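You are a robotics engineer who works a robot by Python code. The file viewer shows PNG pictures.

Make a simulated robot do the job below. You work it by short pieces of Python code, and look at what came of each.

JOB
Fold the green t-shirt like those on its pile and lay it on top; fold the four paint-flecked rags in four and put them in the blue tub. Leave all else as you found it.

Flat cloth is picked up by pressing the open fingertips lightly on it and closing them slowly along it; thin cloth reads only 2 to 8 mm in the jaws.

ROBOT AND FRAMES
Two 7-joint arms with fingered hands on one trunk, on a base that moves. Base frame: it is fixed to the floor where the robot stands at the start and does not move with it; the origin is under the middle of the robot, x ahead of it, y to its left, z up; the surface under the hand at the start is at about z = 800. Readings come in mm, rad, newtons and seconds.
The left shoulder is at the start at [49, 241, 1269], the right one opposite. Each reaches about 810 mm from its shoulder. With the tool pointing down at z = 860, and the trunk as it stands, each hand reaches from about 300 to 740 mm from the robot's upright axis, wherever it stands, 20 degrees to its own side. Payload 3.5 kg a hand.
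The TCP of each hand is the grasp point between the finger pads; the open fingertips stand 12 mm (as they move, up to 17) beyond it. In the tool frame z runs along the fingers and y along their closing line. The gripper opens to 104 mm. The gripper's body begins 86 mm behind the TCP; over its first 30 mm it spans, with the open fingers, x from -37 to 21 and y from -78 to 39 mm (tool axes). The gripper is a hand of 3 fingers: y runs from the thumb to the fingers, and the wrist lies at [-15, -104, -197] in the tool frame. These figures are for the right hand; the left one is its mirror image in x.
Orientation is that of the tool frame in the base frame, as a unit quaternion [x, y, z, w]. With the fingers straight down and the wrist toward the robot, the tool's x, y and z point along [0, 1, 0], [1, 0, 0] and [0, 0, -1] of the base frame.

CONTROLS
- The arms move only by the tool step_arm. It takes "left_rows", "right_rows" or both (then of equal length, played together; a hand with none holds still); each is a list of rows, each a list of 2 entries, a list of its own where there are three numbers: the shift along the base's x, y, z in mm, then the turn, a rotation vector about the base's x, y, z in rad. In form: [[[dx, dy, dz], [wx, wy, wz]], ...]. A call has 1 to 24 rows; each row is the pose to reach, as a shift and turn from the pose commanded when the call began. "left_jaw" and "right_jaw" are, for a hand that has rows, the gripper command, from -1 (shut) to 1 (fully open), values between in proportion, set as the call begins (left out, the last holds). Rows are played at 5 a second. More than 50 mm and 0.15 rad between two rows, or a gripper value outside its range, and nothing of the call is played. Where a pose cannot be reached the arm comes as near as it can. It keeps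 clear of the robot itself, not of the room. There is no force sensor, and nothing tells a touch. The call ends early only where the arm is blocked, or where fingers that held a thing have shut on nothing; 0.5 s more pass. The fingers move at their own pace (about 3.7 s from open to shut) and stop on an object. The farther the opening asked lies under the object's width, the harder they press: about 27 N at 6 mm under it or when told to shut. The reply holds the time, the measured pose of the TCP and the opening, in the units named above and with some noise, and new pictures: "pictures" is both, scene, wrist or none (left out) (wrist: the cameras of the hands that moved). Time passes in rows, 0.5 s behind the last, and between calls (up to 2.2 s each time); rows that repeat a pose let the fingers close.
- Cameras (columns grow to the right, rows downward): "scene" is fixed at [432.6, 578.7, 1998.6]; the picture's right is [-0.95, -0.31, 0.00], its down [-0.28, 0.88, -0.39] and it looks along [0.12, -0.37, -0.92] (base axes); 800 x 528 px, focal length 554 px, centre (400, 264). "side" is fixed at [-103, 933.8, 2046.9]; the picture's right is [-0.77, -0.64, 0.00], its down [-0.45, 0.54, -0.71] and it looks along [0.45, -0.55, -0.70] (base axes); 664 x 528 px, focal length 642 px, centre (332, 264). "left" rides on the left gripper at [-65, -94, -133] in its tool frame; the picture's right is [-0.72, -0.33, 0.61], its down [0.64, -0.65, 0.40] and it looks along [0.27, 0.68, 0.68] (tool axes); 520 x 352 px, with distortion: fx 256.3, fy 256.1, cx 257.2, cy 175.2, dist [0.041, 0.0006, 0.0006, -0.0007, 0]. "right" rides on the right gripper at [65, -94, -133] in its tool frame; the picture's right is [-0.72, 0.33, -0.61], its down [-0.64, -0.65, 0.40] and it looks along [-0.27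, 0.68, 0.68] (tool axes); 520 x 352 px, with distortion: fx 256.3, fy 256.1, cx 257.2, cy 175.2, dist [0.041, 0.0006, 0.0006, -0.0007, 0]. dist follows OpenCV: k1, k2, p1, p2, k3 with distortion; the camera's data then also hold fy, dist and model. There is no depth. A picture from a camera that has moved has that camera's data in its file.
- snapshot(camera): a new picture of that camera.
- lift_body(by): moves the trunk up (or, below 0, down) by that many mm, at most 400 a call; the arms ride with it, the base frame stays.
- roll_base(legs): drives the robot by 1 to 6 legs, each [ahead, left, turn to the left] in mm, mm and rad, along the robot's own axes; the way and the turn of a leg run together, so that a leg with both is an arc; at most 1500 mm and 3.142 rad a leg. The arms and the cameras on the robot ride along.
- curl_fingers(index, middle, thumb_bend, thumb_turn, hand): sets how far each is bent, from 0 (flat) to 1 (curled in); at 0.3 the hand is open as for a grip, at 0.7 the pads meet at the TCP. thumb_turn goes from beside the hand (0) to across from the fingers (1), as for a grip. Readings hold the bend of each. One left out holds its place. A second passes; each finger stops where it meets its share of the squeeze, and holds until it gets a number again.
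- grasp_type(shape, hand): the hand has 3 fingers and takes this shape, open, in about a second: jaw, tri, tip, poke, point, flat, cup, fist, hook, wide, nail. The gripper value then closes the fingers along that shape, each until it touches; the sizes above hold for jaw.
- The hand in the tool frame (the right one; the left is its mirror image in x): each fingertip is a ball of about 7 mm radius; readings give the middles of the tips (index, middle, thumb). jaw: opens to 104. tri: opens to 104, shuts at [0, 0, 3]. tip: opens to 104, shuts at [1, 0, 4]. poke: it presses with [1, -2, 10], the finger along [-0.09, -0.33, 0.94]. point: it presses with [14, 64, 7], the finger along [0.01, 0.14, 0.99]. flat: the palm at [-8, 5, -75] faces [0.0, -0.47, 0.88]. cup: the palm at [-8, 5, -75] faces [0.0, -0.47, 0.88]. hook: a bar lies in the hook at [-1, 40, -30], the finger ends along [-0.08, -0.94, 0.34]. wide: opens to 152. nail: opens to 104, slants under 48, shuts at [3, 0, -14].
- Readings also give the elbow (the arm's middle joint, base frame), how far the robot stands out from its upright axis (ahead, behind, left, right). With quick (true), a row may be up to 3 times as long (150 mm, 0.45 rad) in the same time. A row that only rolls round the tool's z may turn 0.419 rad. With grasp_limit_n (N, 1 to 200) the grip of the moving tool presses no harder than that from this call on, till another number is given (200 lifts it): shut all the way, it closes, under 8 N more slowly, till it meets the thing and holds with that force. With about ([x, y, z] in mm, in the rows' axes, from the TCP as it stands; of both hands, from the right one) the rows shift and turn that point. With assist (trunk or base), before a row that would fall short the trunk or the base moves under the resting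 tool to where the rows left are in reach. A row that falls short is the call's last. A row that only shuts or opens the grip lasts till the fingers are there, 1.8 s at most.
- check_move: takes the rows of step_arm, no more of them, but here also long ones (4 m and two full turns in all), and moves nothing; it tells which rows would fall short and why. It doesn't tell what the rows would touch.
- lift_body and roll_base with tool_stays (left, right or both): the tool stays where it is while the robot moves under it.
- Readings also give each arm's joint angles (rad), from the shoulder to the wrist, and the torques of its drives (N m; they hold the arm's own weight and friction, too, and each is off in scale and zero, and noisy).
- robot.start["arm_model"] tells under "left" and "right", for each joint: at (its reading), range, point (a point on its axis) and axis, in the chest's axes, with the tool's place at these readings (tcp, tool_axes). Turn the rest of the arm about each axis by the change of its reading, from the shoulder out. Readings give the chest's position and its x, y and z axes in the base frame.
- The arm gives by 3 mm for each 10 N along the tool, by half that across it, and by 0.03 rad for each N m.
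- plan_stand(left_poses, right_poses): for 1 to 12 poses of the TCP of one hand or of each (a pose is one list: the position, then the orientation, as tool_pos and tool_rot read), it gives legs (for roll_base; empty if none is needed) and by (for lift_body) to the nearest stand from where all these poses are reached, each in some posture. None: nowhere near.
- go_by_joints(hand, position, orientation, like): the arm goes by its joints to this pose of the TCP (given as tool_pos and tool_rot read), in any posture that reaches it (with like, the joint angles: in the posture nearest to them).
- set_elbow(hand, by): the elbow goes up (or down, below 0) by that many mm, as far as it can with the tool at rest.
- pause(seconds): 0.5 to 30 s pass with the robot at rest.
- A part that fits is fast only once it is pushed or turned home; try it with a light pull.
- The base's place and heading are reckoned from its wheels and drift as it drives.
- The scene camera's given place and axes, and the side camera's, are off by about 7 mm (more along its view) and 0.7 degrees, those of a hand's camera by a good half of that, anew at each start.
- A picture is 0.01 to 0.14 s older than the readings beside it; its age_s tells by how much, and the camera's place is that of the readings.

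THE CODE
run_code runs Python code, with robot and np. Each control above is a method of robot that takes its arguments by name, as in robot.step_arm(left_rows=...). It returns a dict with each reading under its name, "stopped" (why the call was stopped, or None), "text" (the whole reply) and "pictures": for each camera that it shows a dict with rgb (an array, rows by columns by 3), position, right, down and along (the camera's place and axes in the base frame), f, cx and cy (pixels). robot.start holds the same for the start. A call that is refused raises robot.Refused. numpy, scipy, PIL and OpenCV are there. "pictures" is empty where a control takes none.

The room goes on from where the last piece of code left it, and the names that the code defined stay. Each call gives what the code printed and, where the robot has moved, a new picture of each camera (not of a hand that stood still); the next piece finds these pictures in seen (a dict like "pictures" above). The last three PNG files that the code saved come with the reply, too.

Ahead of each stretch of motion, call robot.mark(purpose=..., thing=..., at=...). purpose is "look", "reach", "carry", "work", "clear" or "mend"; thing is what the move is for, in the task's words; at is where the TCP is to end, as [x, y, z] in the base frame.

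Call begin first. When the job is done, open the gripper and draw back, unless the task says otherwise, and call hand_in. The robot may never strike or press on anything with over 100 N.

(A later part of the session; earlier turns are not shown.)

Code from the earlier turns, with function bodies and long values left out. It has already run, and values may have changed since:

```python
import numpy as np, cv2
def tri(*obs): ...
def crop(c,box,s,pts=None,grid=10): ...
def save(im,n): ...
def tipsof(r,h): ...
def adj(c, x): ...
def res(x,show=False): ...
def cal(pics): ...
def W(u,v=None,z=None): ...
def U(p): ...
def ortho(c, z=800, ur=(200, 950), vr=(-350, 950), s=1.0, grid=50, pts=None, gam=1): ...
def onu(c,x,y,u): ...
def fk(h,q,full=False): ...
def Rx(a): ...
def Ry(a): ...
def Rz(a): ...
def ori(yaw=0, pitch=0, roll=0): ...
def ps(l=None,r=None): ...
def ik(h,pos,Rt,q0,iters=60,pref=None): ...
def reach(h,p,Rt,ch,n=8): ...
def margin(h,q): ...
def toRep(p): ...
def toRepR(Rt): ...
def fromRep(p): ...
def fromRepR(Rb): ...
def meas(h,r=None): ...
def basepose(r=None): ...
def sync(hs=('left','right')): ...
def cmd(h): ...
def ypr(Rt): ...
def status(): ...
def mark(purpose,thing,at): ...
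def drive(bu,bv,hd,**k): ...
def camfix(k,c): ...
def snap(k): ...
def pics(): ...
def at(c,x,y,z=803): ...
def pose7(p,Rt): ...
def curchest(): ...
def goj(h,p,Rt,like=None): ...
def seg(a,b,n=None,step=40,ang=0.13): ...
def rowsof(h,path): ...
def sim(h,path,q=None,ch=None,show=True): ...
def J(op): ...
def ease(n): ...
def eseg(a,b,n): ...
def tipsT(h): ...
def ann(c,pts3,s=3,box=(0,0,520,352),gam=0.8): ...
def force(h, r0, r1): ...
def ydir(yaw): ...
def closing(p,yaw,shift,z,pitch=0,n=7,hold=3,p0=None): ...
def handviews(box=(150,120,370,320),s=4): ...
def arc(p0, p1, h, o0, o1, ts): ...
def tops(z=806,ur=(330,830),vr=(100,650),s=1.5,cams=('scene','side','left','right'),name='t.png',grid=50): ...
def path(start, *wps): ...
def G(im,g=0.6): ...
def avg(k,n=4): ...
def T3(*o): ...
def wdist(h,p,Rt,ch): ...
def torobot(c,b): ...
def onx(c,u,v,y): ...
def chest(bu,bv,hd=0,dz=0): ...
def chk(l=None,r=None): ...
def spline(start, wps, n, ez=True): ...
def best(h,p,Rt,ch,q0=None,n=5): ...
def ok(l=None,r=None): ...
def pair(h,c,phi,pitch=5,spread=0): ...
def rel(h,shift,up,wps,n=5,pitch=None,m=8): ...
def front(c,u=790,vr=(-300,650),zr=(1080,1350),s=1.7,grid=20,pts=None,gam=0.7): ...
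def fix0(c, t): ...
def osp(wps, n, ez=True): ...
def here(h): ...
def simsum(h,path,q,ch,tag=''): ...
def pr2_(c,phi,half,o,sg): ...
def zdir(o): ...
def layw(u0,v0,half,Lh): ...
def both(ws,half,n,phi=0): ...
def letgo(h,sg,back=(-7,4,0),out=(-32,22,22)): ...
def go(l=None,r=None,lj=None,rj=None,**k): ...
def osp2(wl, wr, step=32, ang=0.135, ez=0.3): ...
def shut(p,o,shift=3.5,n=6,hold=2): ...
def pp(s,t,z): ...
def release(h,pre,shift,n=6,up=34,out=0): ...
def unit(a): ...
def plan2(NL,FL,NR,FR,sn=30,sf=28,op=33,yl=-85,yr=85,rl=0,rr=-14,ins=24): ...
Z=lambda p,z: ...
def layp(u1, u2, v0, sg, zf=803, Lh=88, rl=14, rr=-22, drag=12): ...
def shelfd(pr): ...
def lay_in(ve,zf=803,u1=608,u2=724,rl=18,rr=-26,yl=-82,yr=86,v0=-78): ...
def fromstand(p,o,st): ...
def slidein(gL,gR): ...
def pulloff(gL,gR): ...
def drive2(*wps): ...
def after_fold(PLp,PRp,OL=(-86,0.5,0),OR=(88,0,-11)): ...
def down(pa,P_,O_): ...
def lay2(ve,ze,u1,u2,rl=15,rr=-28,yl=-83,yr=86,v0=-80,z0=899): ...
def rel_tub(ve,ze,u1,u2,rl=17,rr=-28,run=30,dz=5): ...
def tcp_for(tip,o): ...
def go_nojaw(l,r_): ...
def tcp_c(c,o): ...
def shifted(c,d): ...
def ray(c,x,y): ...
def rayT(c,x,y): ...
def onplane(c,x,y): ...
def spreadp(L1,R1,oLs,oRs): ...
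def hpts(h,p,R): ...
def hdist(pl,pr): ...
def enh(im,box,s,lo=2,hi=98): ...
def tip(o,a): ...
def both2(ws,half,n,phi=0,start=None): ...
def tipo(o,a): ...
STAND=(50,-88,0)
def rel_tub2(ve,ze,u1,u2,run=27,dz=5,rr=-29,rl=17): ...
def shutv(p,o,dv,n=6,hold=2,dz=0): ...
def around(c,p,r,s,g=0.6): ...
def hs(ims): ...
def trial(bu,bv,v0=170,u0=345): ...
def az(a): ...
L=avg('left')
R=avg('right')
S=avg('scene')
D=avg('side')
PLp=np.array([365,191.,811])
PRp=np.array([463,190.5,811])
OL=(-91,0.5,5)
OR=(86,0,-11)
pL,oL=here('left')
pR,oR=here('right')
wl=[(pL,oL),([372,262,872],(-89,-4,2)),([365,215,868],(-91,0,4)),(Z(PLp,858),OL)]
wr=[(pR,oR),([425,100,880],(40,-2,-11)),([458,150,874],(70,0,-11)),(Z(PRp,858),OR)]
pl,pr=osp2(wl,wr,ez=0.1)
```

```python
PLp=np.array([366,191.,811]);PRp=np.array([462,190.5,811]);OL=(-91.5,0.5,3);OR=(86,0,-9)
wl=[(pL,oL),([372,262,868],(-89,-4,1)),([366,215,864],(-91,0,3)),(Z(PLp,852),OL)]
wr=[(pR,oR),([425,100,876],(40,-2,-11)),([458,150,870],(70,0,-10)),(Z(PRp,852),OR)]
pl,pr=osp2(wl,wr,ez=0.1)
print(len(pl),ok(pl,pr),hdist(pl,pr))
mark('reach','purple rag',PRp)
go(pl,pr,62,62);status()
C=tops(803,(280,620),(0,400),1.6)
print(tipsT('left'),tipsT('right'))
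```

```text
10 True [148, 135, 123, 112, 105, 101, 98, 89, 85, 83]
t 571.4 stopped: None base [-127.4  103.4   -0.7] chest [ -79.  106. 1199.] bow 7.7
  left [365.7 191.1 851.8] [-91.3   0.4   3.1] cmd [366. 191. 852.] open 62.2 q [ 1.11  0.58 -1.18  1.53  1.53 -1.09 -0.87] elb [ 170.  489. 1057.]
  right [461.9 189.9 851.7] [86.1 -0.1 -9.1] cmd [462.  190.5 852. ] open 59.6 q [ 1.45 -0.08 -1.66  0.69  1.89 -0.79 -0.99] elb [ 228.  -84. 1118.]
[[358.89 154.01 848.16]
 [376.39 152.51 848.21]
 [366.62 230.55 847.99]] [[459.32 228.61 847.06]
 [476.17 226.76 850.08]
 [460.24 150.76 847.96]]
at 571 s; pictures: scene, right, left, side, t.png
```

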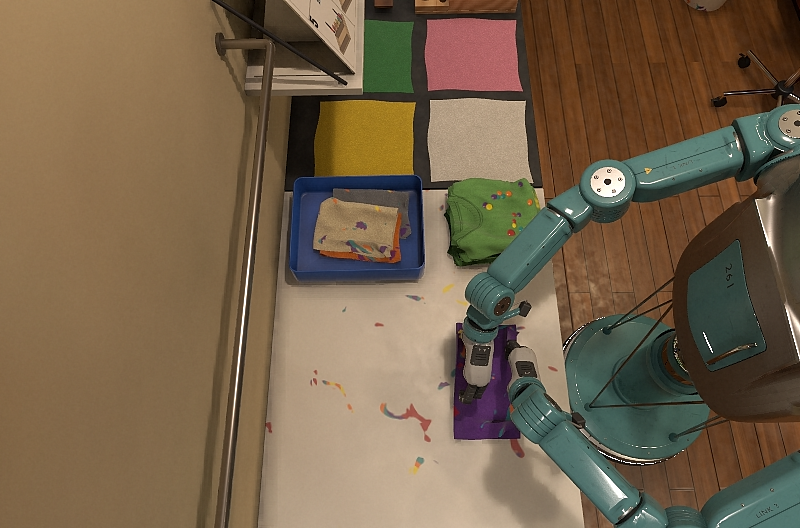

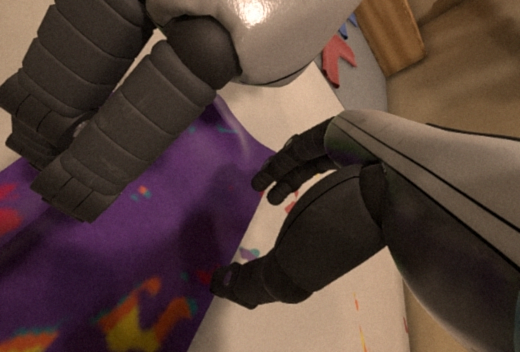

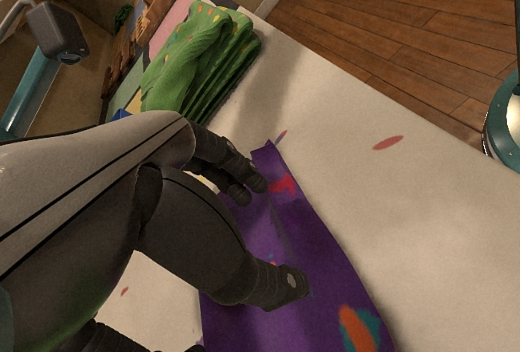

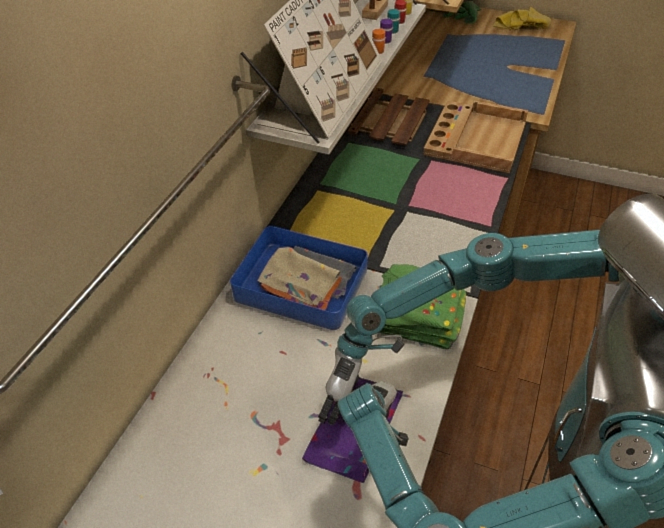

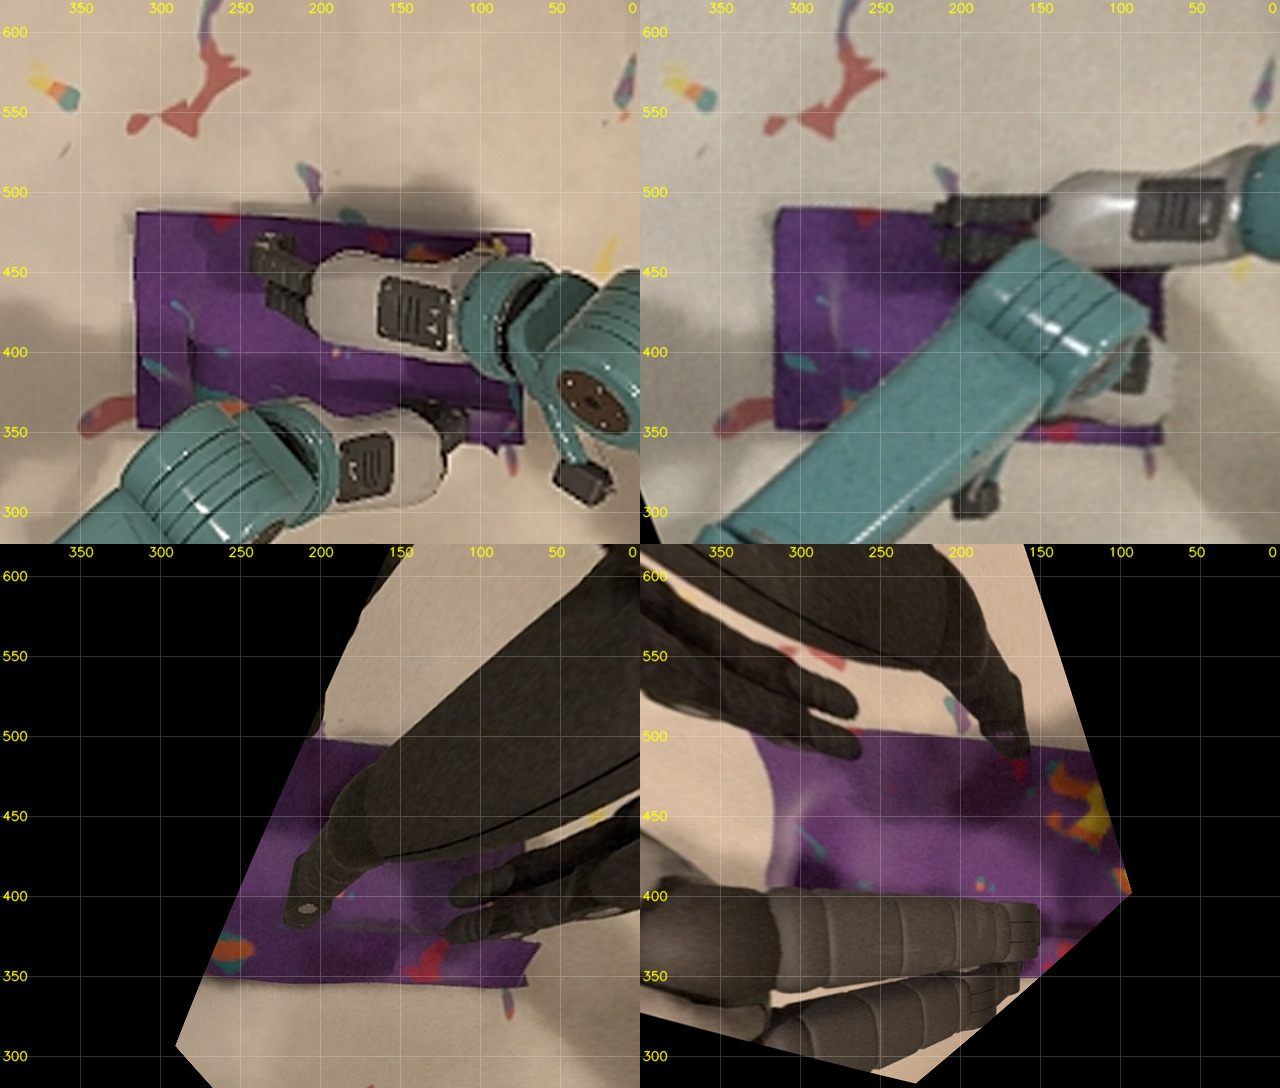

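```python
pl=down([cmd('left')],PLp,OL)[1:];pr=down([cmd('right')],PRp,OR)[1:]
go(pl,pr);status();print(tipsT('left'),tipsT('right'))
mark('work','purple rag',Z(PRp,922))
go([(PLp,ori(*OL))]*13,[(PRp,ori(*OR))]*13,0,0);status()
C=tops(803,(280,620),(0,400),1.6)
```

```text
t 572.9 stopped: None base [-127.4  103.4   -0.6] chest [ -80.  106. 1199.] bow 7.6
  left [366.1 190.7 813.1] [-91.3   0.7   3.1] cmd [366. 191. 811.] open 61.9 q [ 1.05  0.55 -1.18  1.45  1.51 -1.04 -0.95] elb [ 164.  481. 1040.]
  right [462.1 189.9 812.9] [86.1  0.1 -9.3] cmd [462.  190.5 811. ] open 59.8 q [ 1.35 -0.16 -1.59  0.48  1.9  -0.79 -1.16] elb [ 215.  -58. 1094.]
[[359.28 153.56 809.61]
 [376.77 152.06 809.69]
 [367.01 230.1  809.12]] [[459.5  228.56 808.39]
 [476.15 227.02 812.13]
 [460.47 150.72 809.02]]
t 578.5 stopped: None base [-127.4  103.4   -0.7] chest [ -80.  105. 1199.] bow 7.6
  left [367.  190.3 814.3] [-91.3   0.5   3.4] cmd [366. 191. 811.] open 0.0 q [ 1.05  0.55 -1.18  1.45  1.51 -1.04 -0.95] elb [ 165.  480. 1041.]
  right [461.3 190.4 813.8] [86.2  0.  -9.3] cmd [462.  190.5 811. ] open 0.0 q [ 1.35 -0.16 -1.6   0.49  1.9  -0.79 -1.15] elb [ 215.  -58. 1095.]
at 579 s; pictures: scene, right, left, side, t.png
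```

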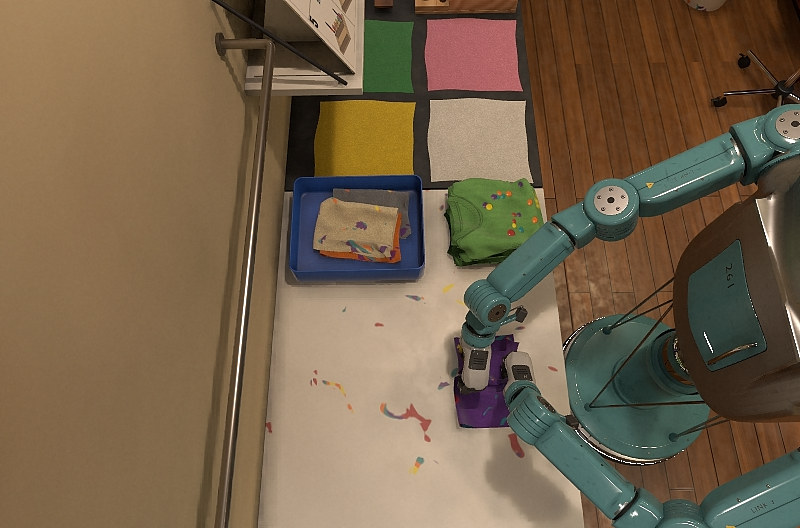

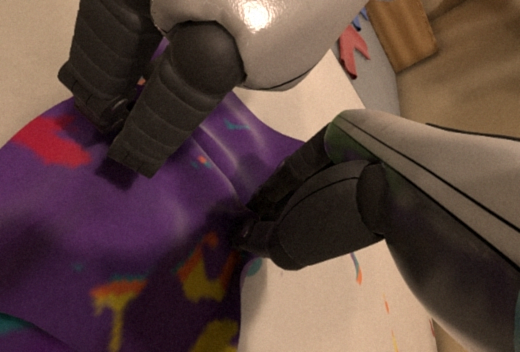

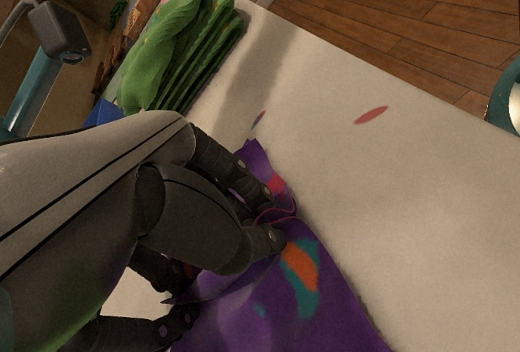

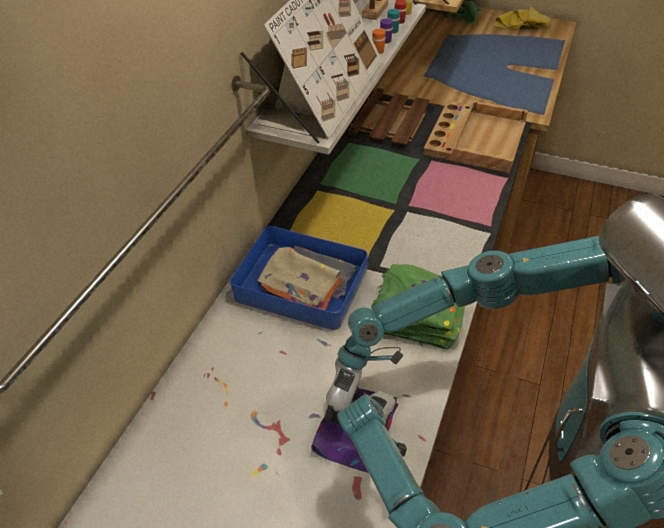

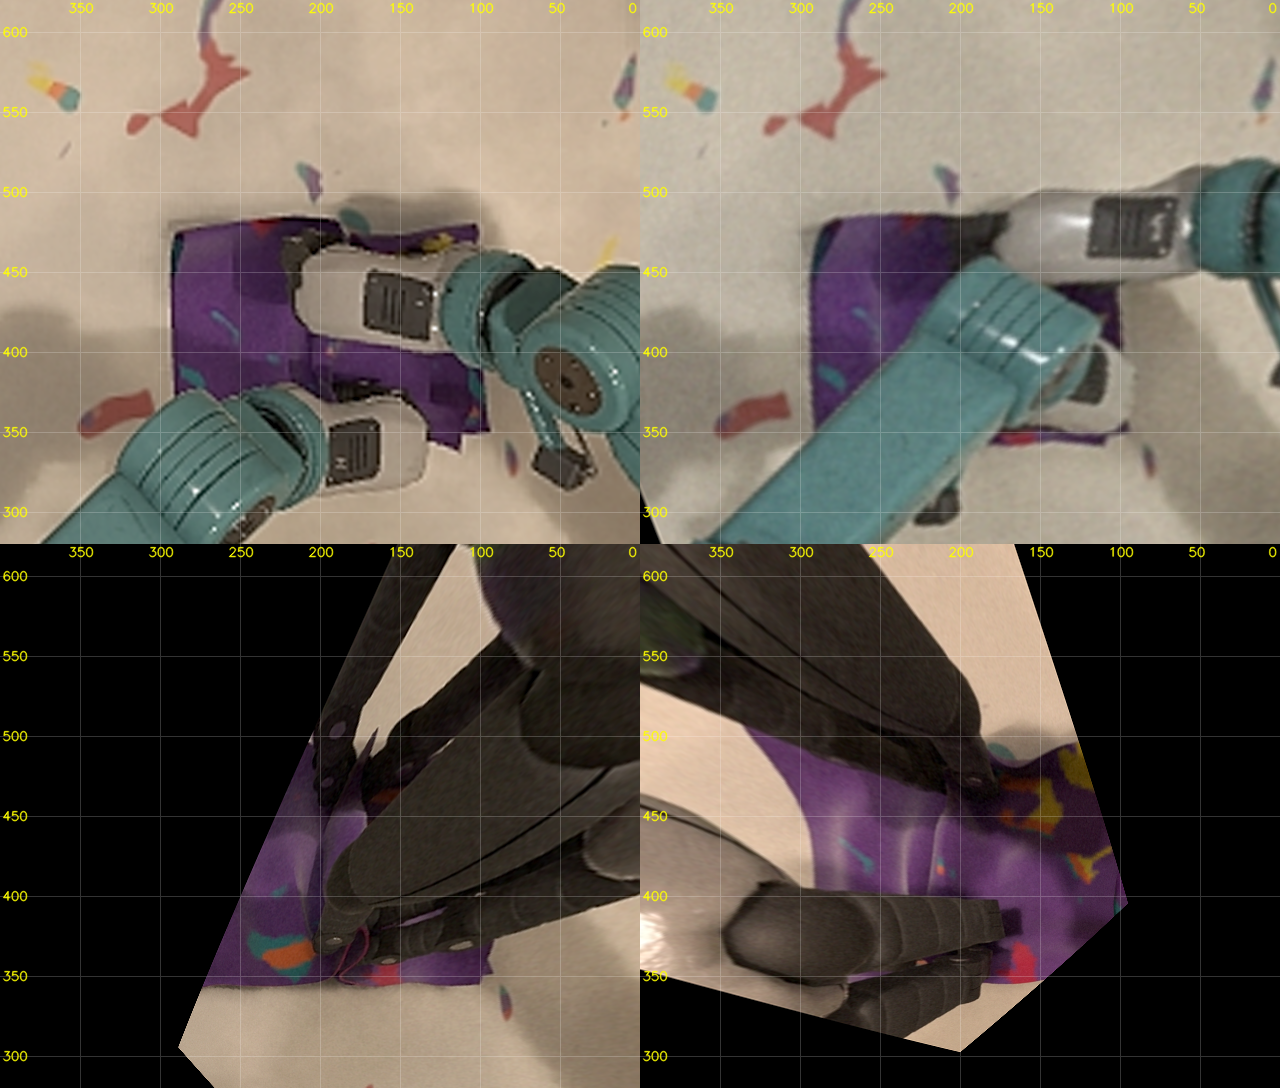

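```python
pl=eseg(cmd('left'),(Z(PLp,915),ori(*OL)),8);pr=eseg(cmd('right'),(Z(PRp,915),ori(*OR)),8)
print(ok(pl,pr))
go(pl,pr);status()
L=avg('left');R=avg('right');S=avg('scene');D=avg('side')
save(hs([G(L['rgb'],0.7),G(R['rgb'],0.7)]),'w.png')
save(hs([crop(G(S['rgb'],0.7),(420,280,560,450),5),crop(G(D['rgb'],0.7),(280,330,420,480),5)]),'s.png')
save(hs([ortho(S,820,(520,880),(-300,0),2.0,50,gam=0.85),ortho(D,820,(520,880),(-300,0),2.0,50,gam=0.85)]),'t.png')
```

```text
True
t 580.8 stopped: None base [-127.4  103.4   -0.7] chest [ -79.  106. 1198.] bow 7.7
  left [366.1 191.4 915. ] [-91.3   0.4   3.1] cmd [366. 191. 915.] open 0.0 q [ 1.22  0.61 -1.14  1.62  1.57 -1.19 -0.77] elb [ 180.  497. 1083.]
  right [462.3 189.3 914.8] [86.1 -0.1 -9.2] cmd [462.  190.5 915. ] open 0.0 q [ 1.58 -0.01 -1.66  0.85  1.88 -0.84 -0.84] elb [ 239. -105. 1155.]
at 582 s; pictures: scene, right, left, side, w.png, s.png, t.png
```

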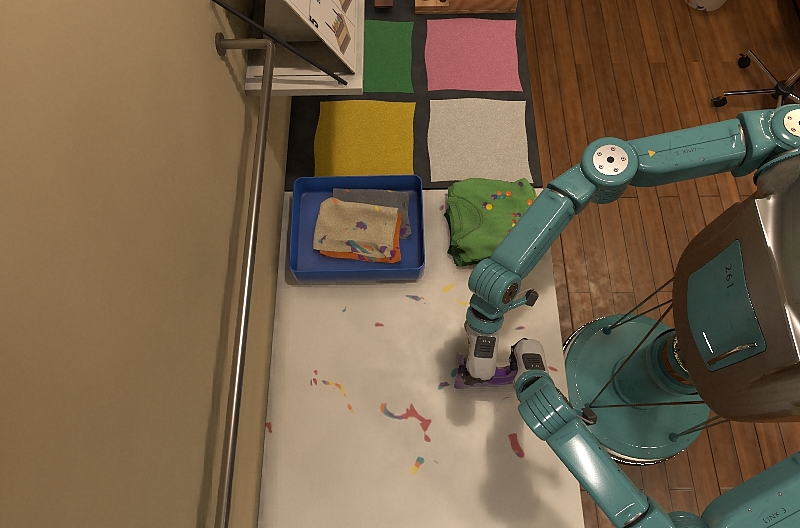

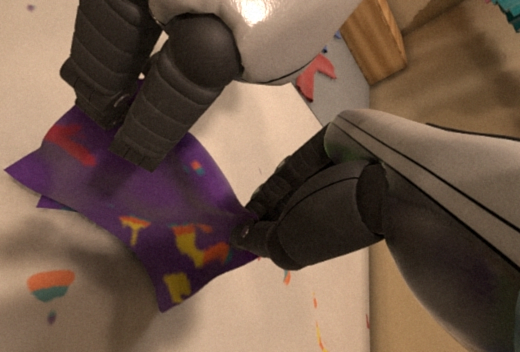

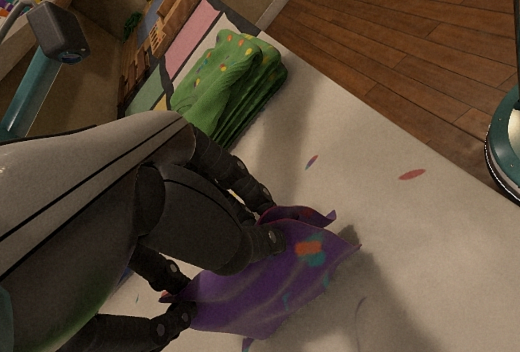

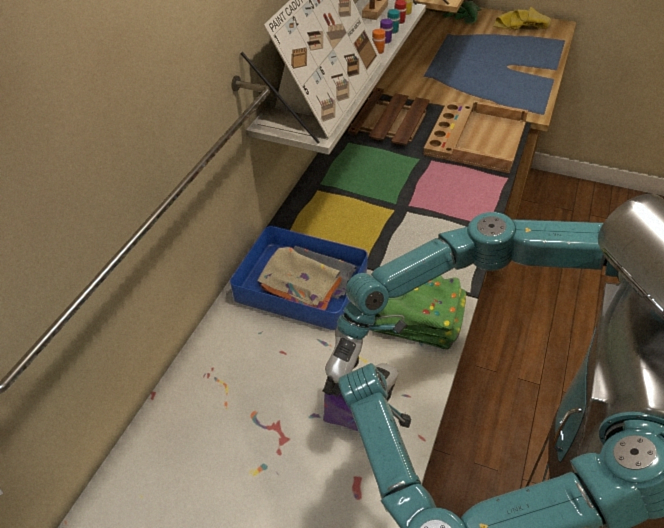

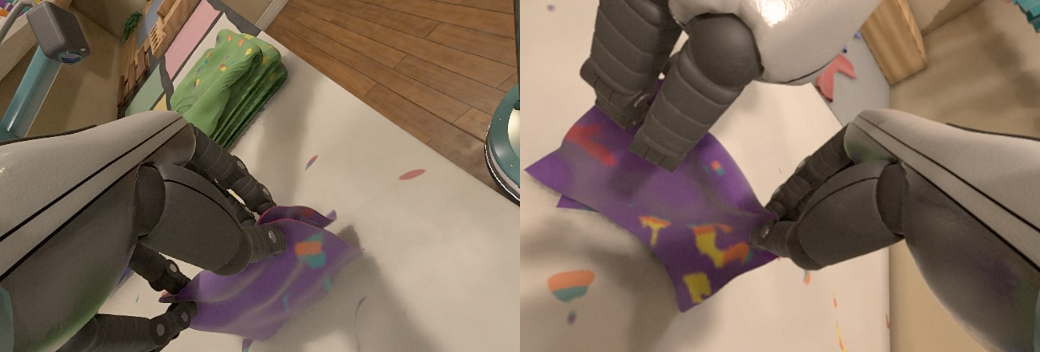

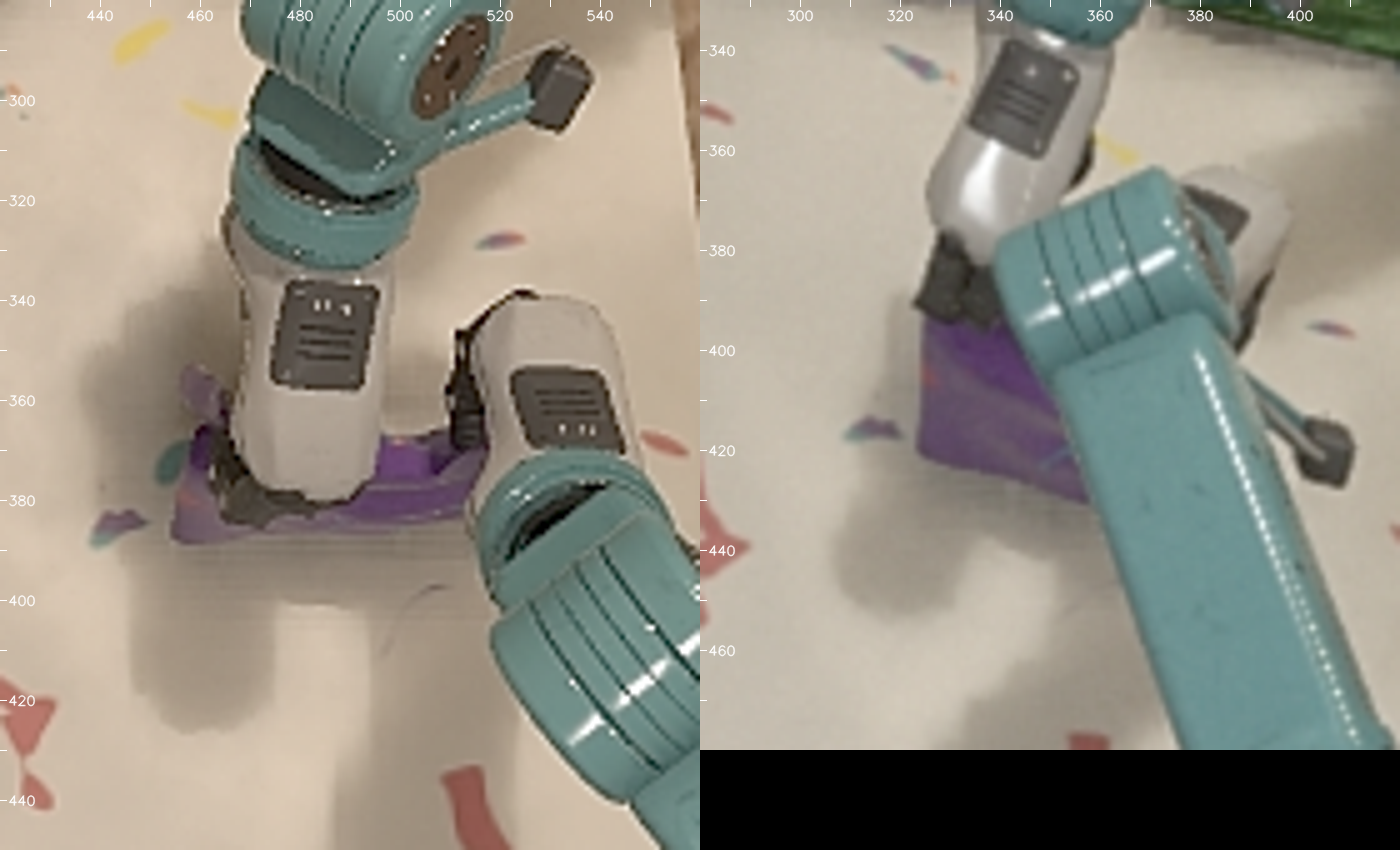

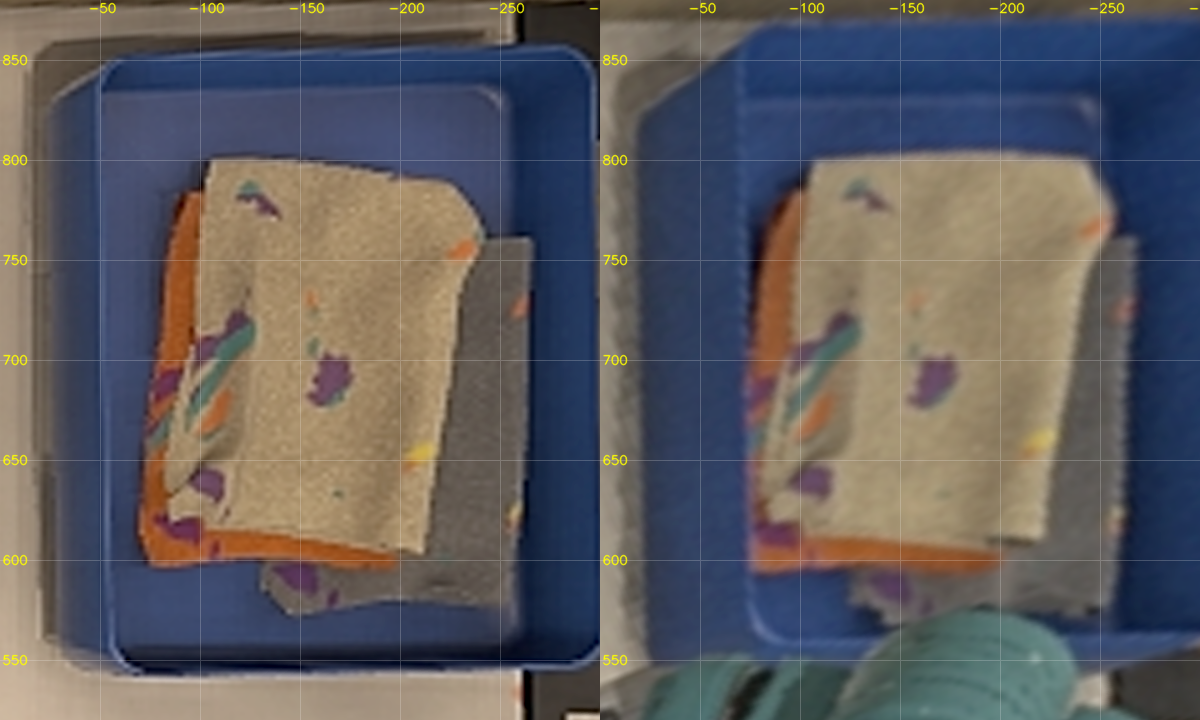

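```python
u1,u2=630,726
for ve in (-150,-162):
    ze=848
    wl,wr=lay2(ve,ze,u1,u2,rl=17,rr=-29,v0=-76,z0=900)
    pl,pr=osp2(wl,wr,step=16)
    print(ve,len(pl),hdist(pl,pr),shelfd(pr))
    rl_,rr_=rel_tub2(ve,ze,u1,u2)
    print('rel',shelfd(rr_[6:]))
```

```text
-150 6 [59, 59, 59, 59, 59, 59] 119
rel 90
-162 6 [59, 59, 59, 59, 59, 59] 117
rel 90
at 582 s; pictures: none, as the robot has not moved
```

```python
ve,ze=-160,848
wl,wr=lay2(ve,ze,u1,u2,rl=17,rr=-29,v0=-76,z0=900)
for ST_ in [(50,-75,0),(50,-88,0)]:
    a0=fromstand(*wl[0],ST_);b0=fromstand(*wr[0],ST_)
    print(ST_,a0,b0)
    pl0,pr0=osp2([here('left'),a0],[here('right'),b0],step=25)
    ext=[(ve-27,ze-2,6),(ve-32,ze+18,5),(ve-27,ze+42,5)]
    WL=wl+[([u1,v,z],(-83,-p,17)) for v,z,p in ext];WR=wr+[([u2,v,z+5],(87,p,-29)) for v,z,p in ext]
    pl1,pr1=osp2([fromstand(*w,ST_) for w in WL],[fromstand(*w,ST_) for w in WR],step=20)
    print(len(pl0),len(pl1),ok(pl0+pl1,pr0+pr1),hdist(pl0,pr0),[round(float(np.linalg.norm(a[0]-b[0]))) for a,b in zip(pl0,pr0)])
    simsum('left',pl0+pl1,None,curchest());simsum('right',pr0+pr1,None,curchest())
```

```text
(50, -75, 0) (array([452.54,  95.63, 900.  ]), (np.float64(-83.6663913273138), -3, 17)) (array([548.53,  94.51, 903.  ]), (np.float64(85.3336086726862), 3, -29))
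5 9 True [79, 73, 67, 63, 59] [96, 96, 96, 96, 96]
 left err 0 margin 0.24 at 11 / 14 [ 1.3  -0.16 -1.32  0.81  1.15 -0.9  -0.67] end [ 1.35 -0.11 -1.3   0.92  1.15 -0.97 -0.61] elbow zmin [ 188.  482. 1083.]
 right err 0 margin 0.44 at 0 / 14 [ 1.57  0.04 -1.66  0.88  1.86 -0.79 -0.87] end [ 1.41  0.48 -1.48  1.03  1.92 -0.65 -1.42] elbow zmin [ 208. -222. 1085.]
(50, -88, 0) (array([452.69, 108.63, 900.  ]), (np.float64(-83.6663913273138), -3, 17)) (array([548.68, 107.51, 903.  ]), (np.float64(85.3336086726862), 3, -29))
5 9 True [79, 73, 67, 63, 59] [96, 96, 96, 96, 96]
 left err 0 margin 0.3 at 11 / 14 [ 1.29 -0.11 -1.32  0.88  1.14 -0.91 -0.65] end [ 1.34 -0.06 -1.3   0.98  1.15 -0.98 -0.6 ] elbow zmin [ 222.  333. 1081.]
 right err 0 margin 0.43 at 0 / 14 [ 1.57  0.03 -1.66  0.87  1.86 -0.79 -0.88] end [ 1.42  0.45 -1.49  1.02  1.91 -0.64 -1.39] elbow zmin [ 211. -214. 1085.]
at 582 s; pictures: scene, side
```

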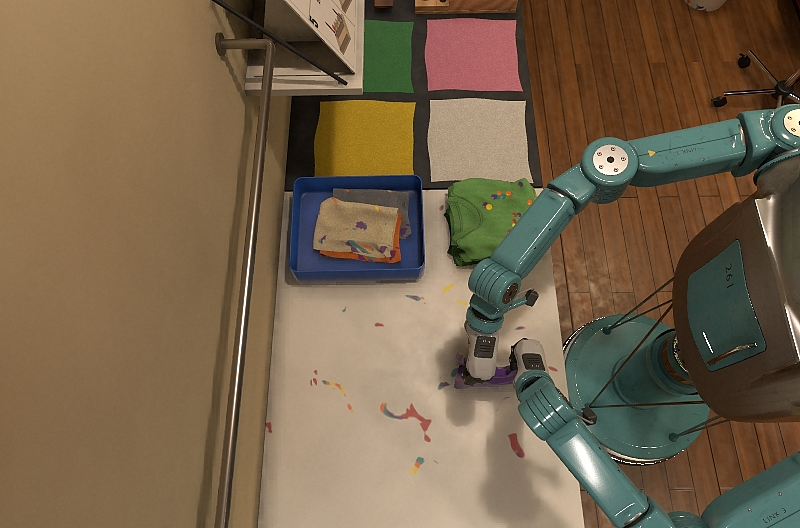

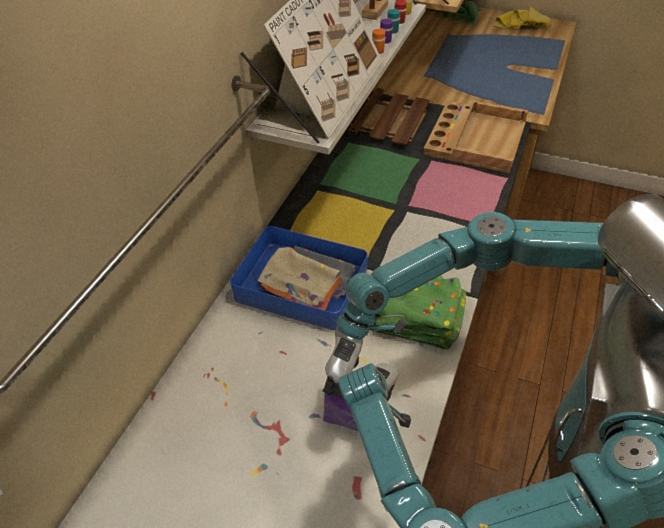

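```python
ST_=(50,-80,0)
for rl,rr in [(10,-20),(12,-23)]:
    wl,wr=lay2(ve,ze,u1,u2,rl=rl,rr=rr,v0=-76,z0=902)
    a0=fromstand(*wl[0],ST_);b0=fromstand(*wr[0],ST_)
    pl0,pr0=osp2([here('left'),a0],[here('right'),b0],step=25)
    WL=wl+[([u1,v,z],(-83,-p,rl)) for v,z,p in ext];WR=wr+[([u2,v,z+5],(87,p,rr)) for v,z,p in ext]
    pl1,pr1=osp2([fromstand(*w,ST_) for w in WL],[fromstand(*w,ST_) for w in WR],step=20)
    print(rl,rr,ok(pl0+pl1,pr0+pr1),min(hdist(pl1,pr1)),shelfd(osp2(WL,WR)[1]),shelfd(rel_tub2(ve,ze,u1,u2,rr=rr,rl=rl)[1][6:]))
    simsum('left',pl0+pl1,None,curchest());simsum('right',pr0+pr1,None,curchest())
```

```text
10 -20 True 69 70 61
 left err 0 margin 0.17 at 11 / 14 [ 1.34 -0.23 -1.27  0.6   1.32 -0.96 -0.82] end [ 1.38 -0.16 -1.27  0.74  1.31 -1.02 -0.73] elbow zmin [ 189.  481. 1083.]
 right err 0 margin 0.42 at 0 / 14 [ 1.57  0.01 -1.64  0.83  1.88 -0.82 -0.91] end [ 1.44  0.35 -1.43  0.77  2.02 -0.87 -1.49] elbow zmin [ 222. -179. 1094.]
12 -23 True 66 73 70
 left err 0 margin 0.21 at 11 / 14 [ 1.32 -0.2  -1.29  0.68  1.27 -0.94 -0.77] end [ 1.37 -0.14 -1.28  0.81  1.27 -1.   -0.69] elbow zmin [ 188.  481. 1083.]
 right err 0 margin 0.42 at 0 / 14 [ 1.57  0.02 -1.65  0.85  1.88 -0.81 -0.9 ] end [ 1.43  0.4  -1.45  0.87  1.99 -0.79 -1.46] elbow zmin [ 217. -196. 1090.]
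at 582 s; pictures: scene, side
```

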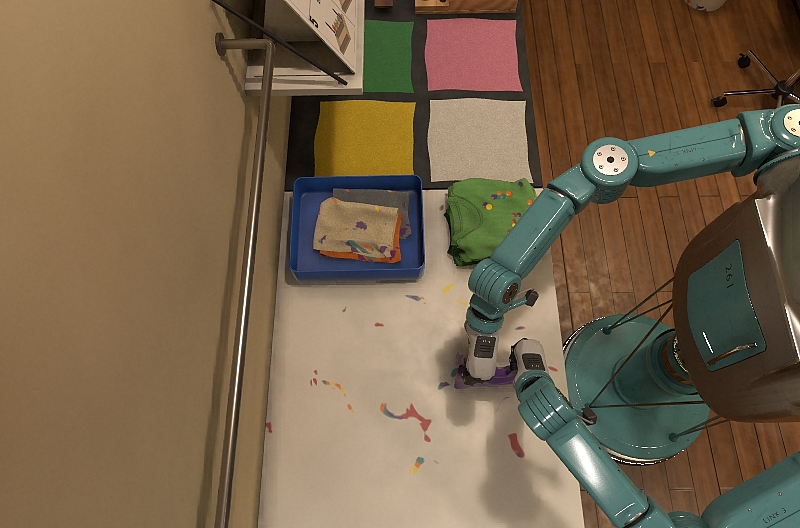

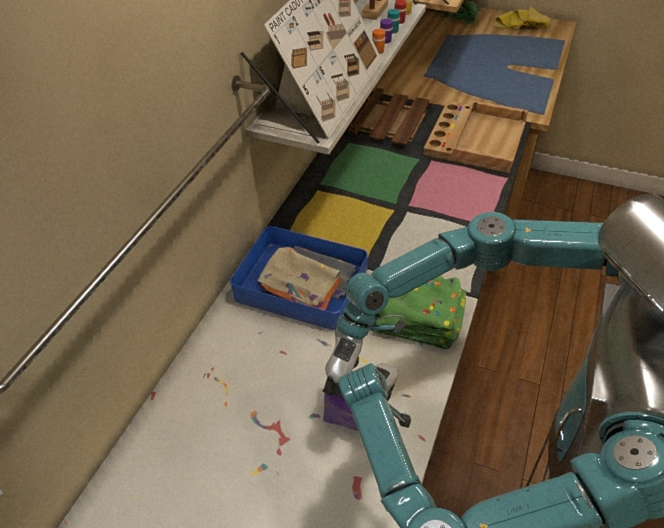

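```python
rl,rr=12,-23
wl,wr=lay2(ve,ze,u1,u2,rl=rl,rr=rr,v0=-76,z0=910)
print(shelfd([(np.array(w[0],float),ori(*w[1])) for w in wr]))
a0=fromstand(*wl[0],ST_);b0=fromstand(*wr[0],ST_)
pl0,pr0=osp2([here('left'),a0],[here('right'),b0],step=22)
mark('carry','purple rag',wr[-1][0])
go(pl0,pr0)
r=drive(48,-80,0);status()
L=avg('left');R=avg('right');S=avg('scene');D=avg('side')
save(hs([G(L['rgb'],0.7),G(R['rgb'],0.7)]),'w.png')
save(hs([crop(G(S['rgb'],0.7),(270,150,470,330),4),crop(G(D['rgb'],0.7),(210,200,400,380),4)]),'s.png')
```

```text
102
t 585.6 stopped: None base [ 47.8 -81.    0.8] chest [  97.  -76. 1198.] bow 7.7
  left [628.6 -72.8 910. ] [-82.8  -2.9  12. ] cmd [628.6 -72.8 910. ] open 0.0 q [ 1.32  0.25 -1.21  1.24  1.31 -1.08 -0.67] elb [ 394.  216. 1093.]
  right [724.5 -72.9 912.9] [ 86.3   3.  -22.8] cmd [724.5 -72.9 912.9] open 0.0 q [ 1.5   0.13 -1.52  0.75  1.85 -0.74 -1.21] elb [ 417. -325. 1136.]
at 586 s; pictures: scene, right, left, side, w.png, s.png
```

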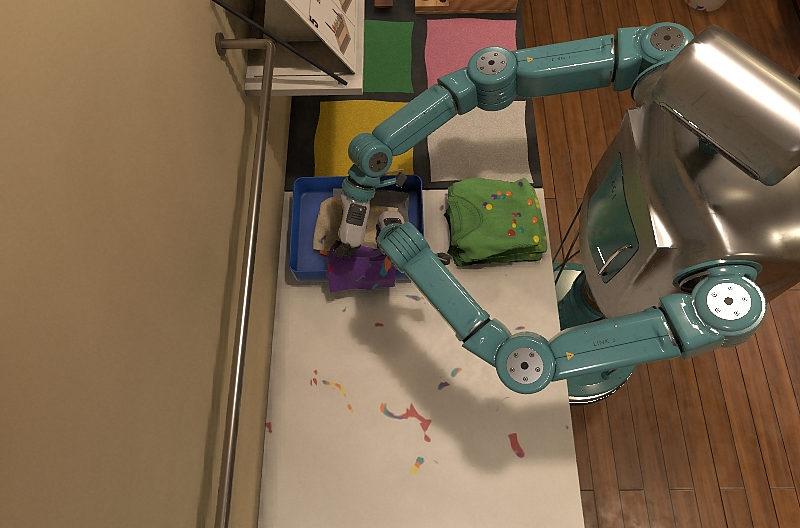

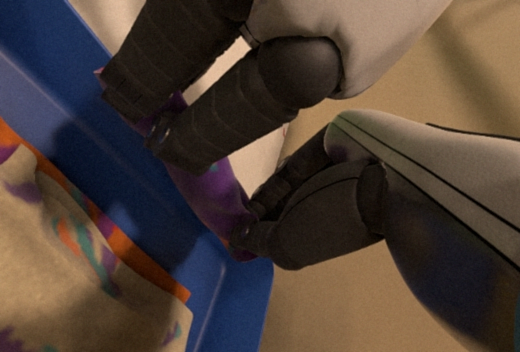

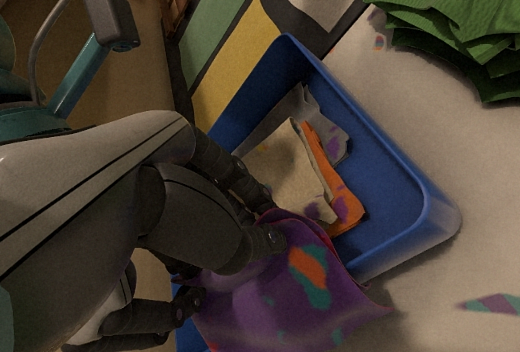

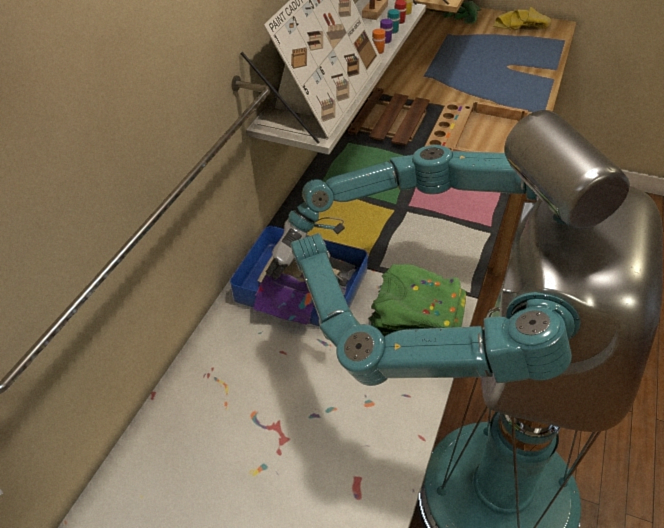

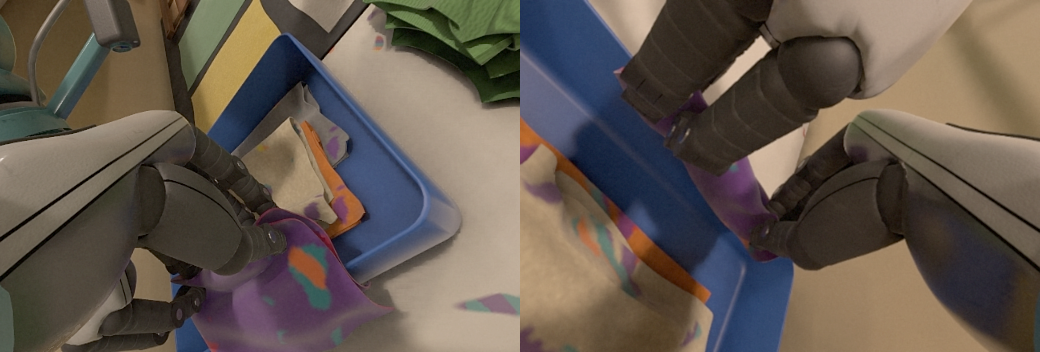

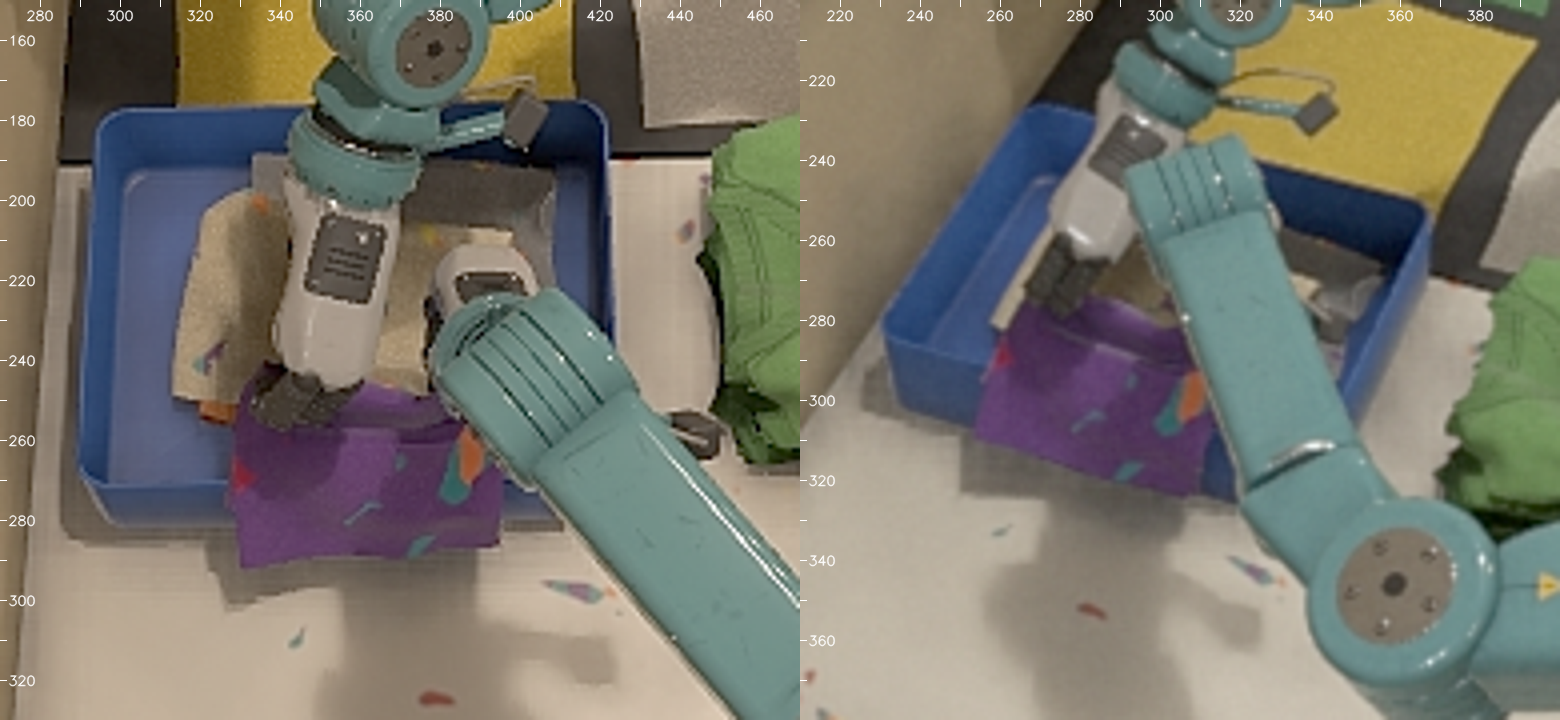

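```python
save(hs([ortho(c,868,(500,880),(-320,40),1.4,50,gam=0.7) for c in (S,L,R)]),'t.png')
save(hs([ortho(c,818,(500,880),(-320,40),1.4,50,gam=0.7) for c in (S,L,R)]),'t2.png')
```

```text
at 586 s; pictures: t.png, t2.png
```

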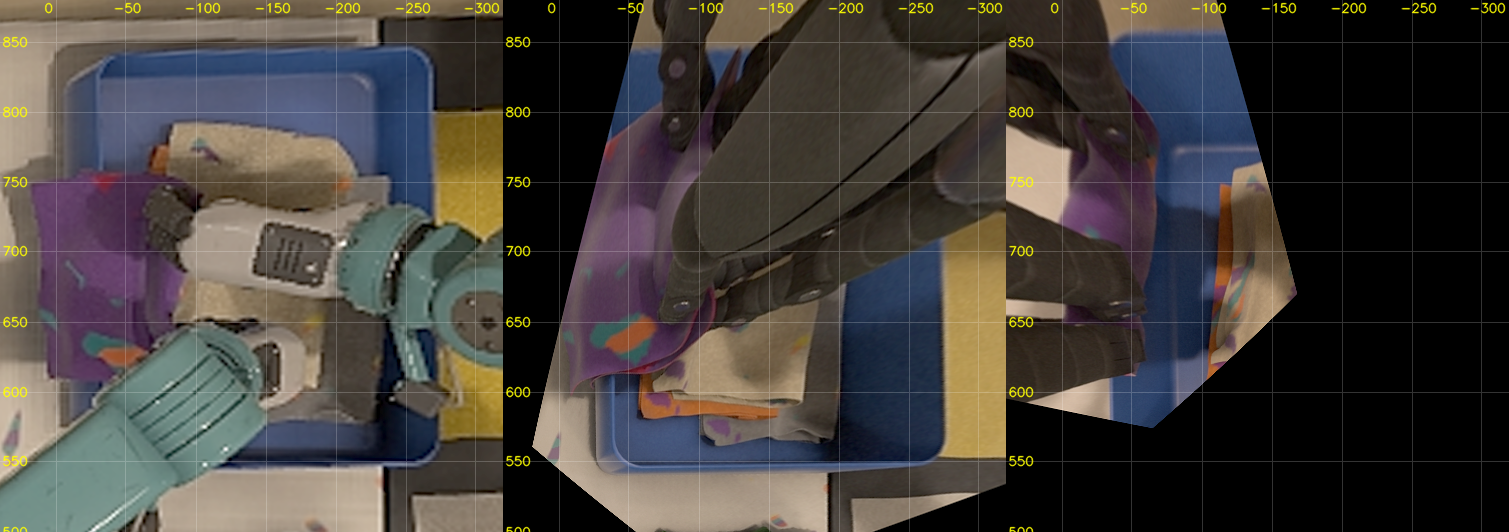

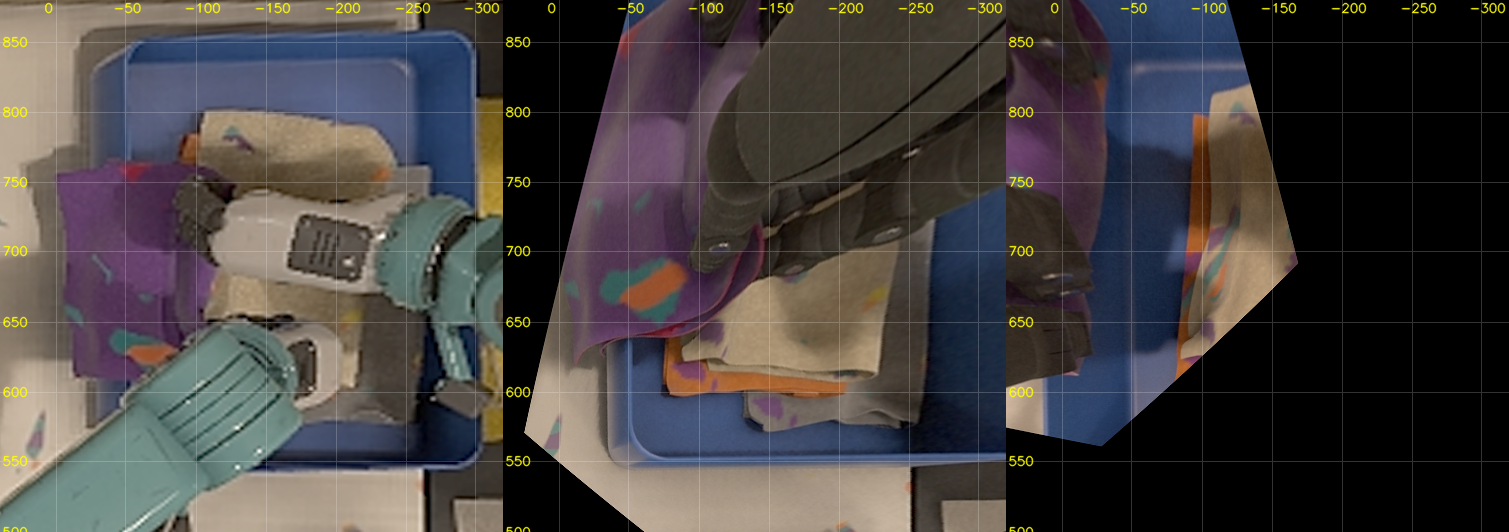

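```python
wl2=[here('left'),([u1,-108,890],(-83,-6,rl)),([u1,-138,864],(-83,-8,rl)),([u1,ve,ze+2],(-83,-9,rl))]
wr2=[here('right'),([u2,-108,893],(86,6,rr)),([u2,-138,868],(86,8,rr)),([u2,ve,ze+7],(86,9,rr))]
pl,pr=osp2(wl2,wr2,step=12)
print(len(pl),ok(pl,pr),min(hdist(pl,pr)),shelfd(pr))
go(pl,pr);status()
L=avg('left');R=avg('right');S=avg('scene');D=avg('side')
save(hs([G(L['rgb'],0.6),G(R['rgb'],0.6)]),'w.png')
save(hs([crop(G(S['rgb'],0.7),(270,150,470,330),4),crop(G(D['rgb'],0.7),(210,200,400,380),4)]),'s.png')
save(hs([ortho(c,825,(500,880),(-320,40),1.4,50,gam=0.6) for c in (S,L,R)]),'t.png')
```

```text
9 True 66 96
t 588.5 stopped: None base [ 48.  -81.2   0.8] chest [  98.  -77. 1198.] bow 7.7
  left [ 630.3 -159.9  849.9] [-83.  -9.  12.] cmd [ 630. -160.  850.] open 0.0 q [ 1.36 -0.14 -1.4   0.74  1.33 -0.96 -0.73] elb [ 394.   99. 1101.]
  right [ 726.1 -160.   854.7] [ 86.    8.9 -22.9] cmd [ 726. -160.  855.] open 0.0 q [ 1.31  0.3  -1.32  0.74  1.98 -0.76 -1.57] elb [ 397. -377. 1088.]
at 589 s; pictures: scene, right, left, side, w.png, s.png, t.png
```

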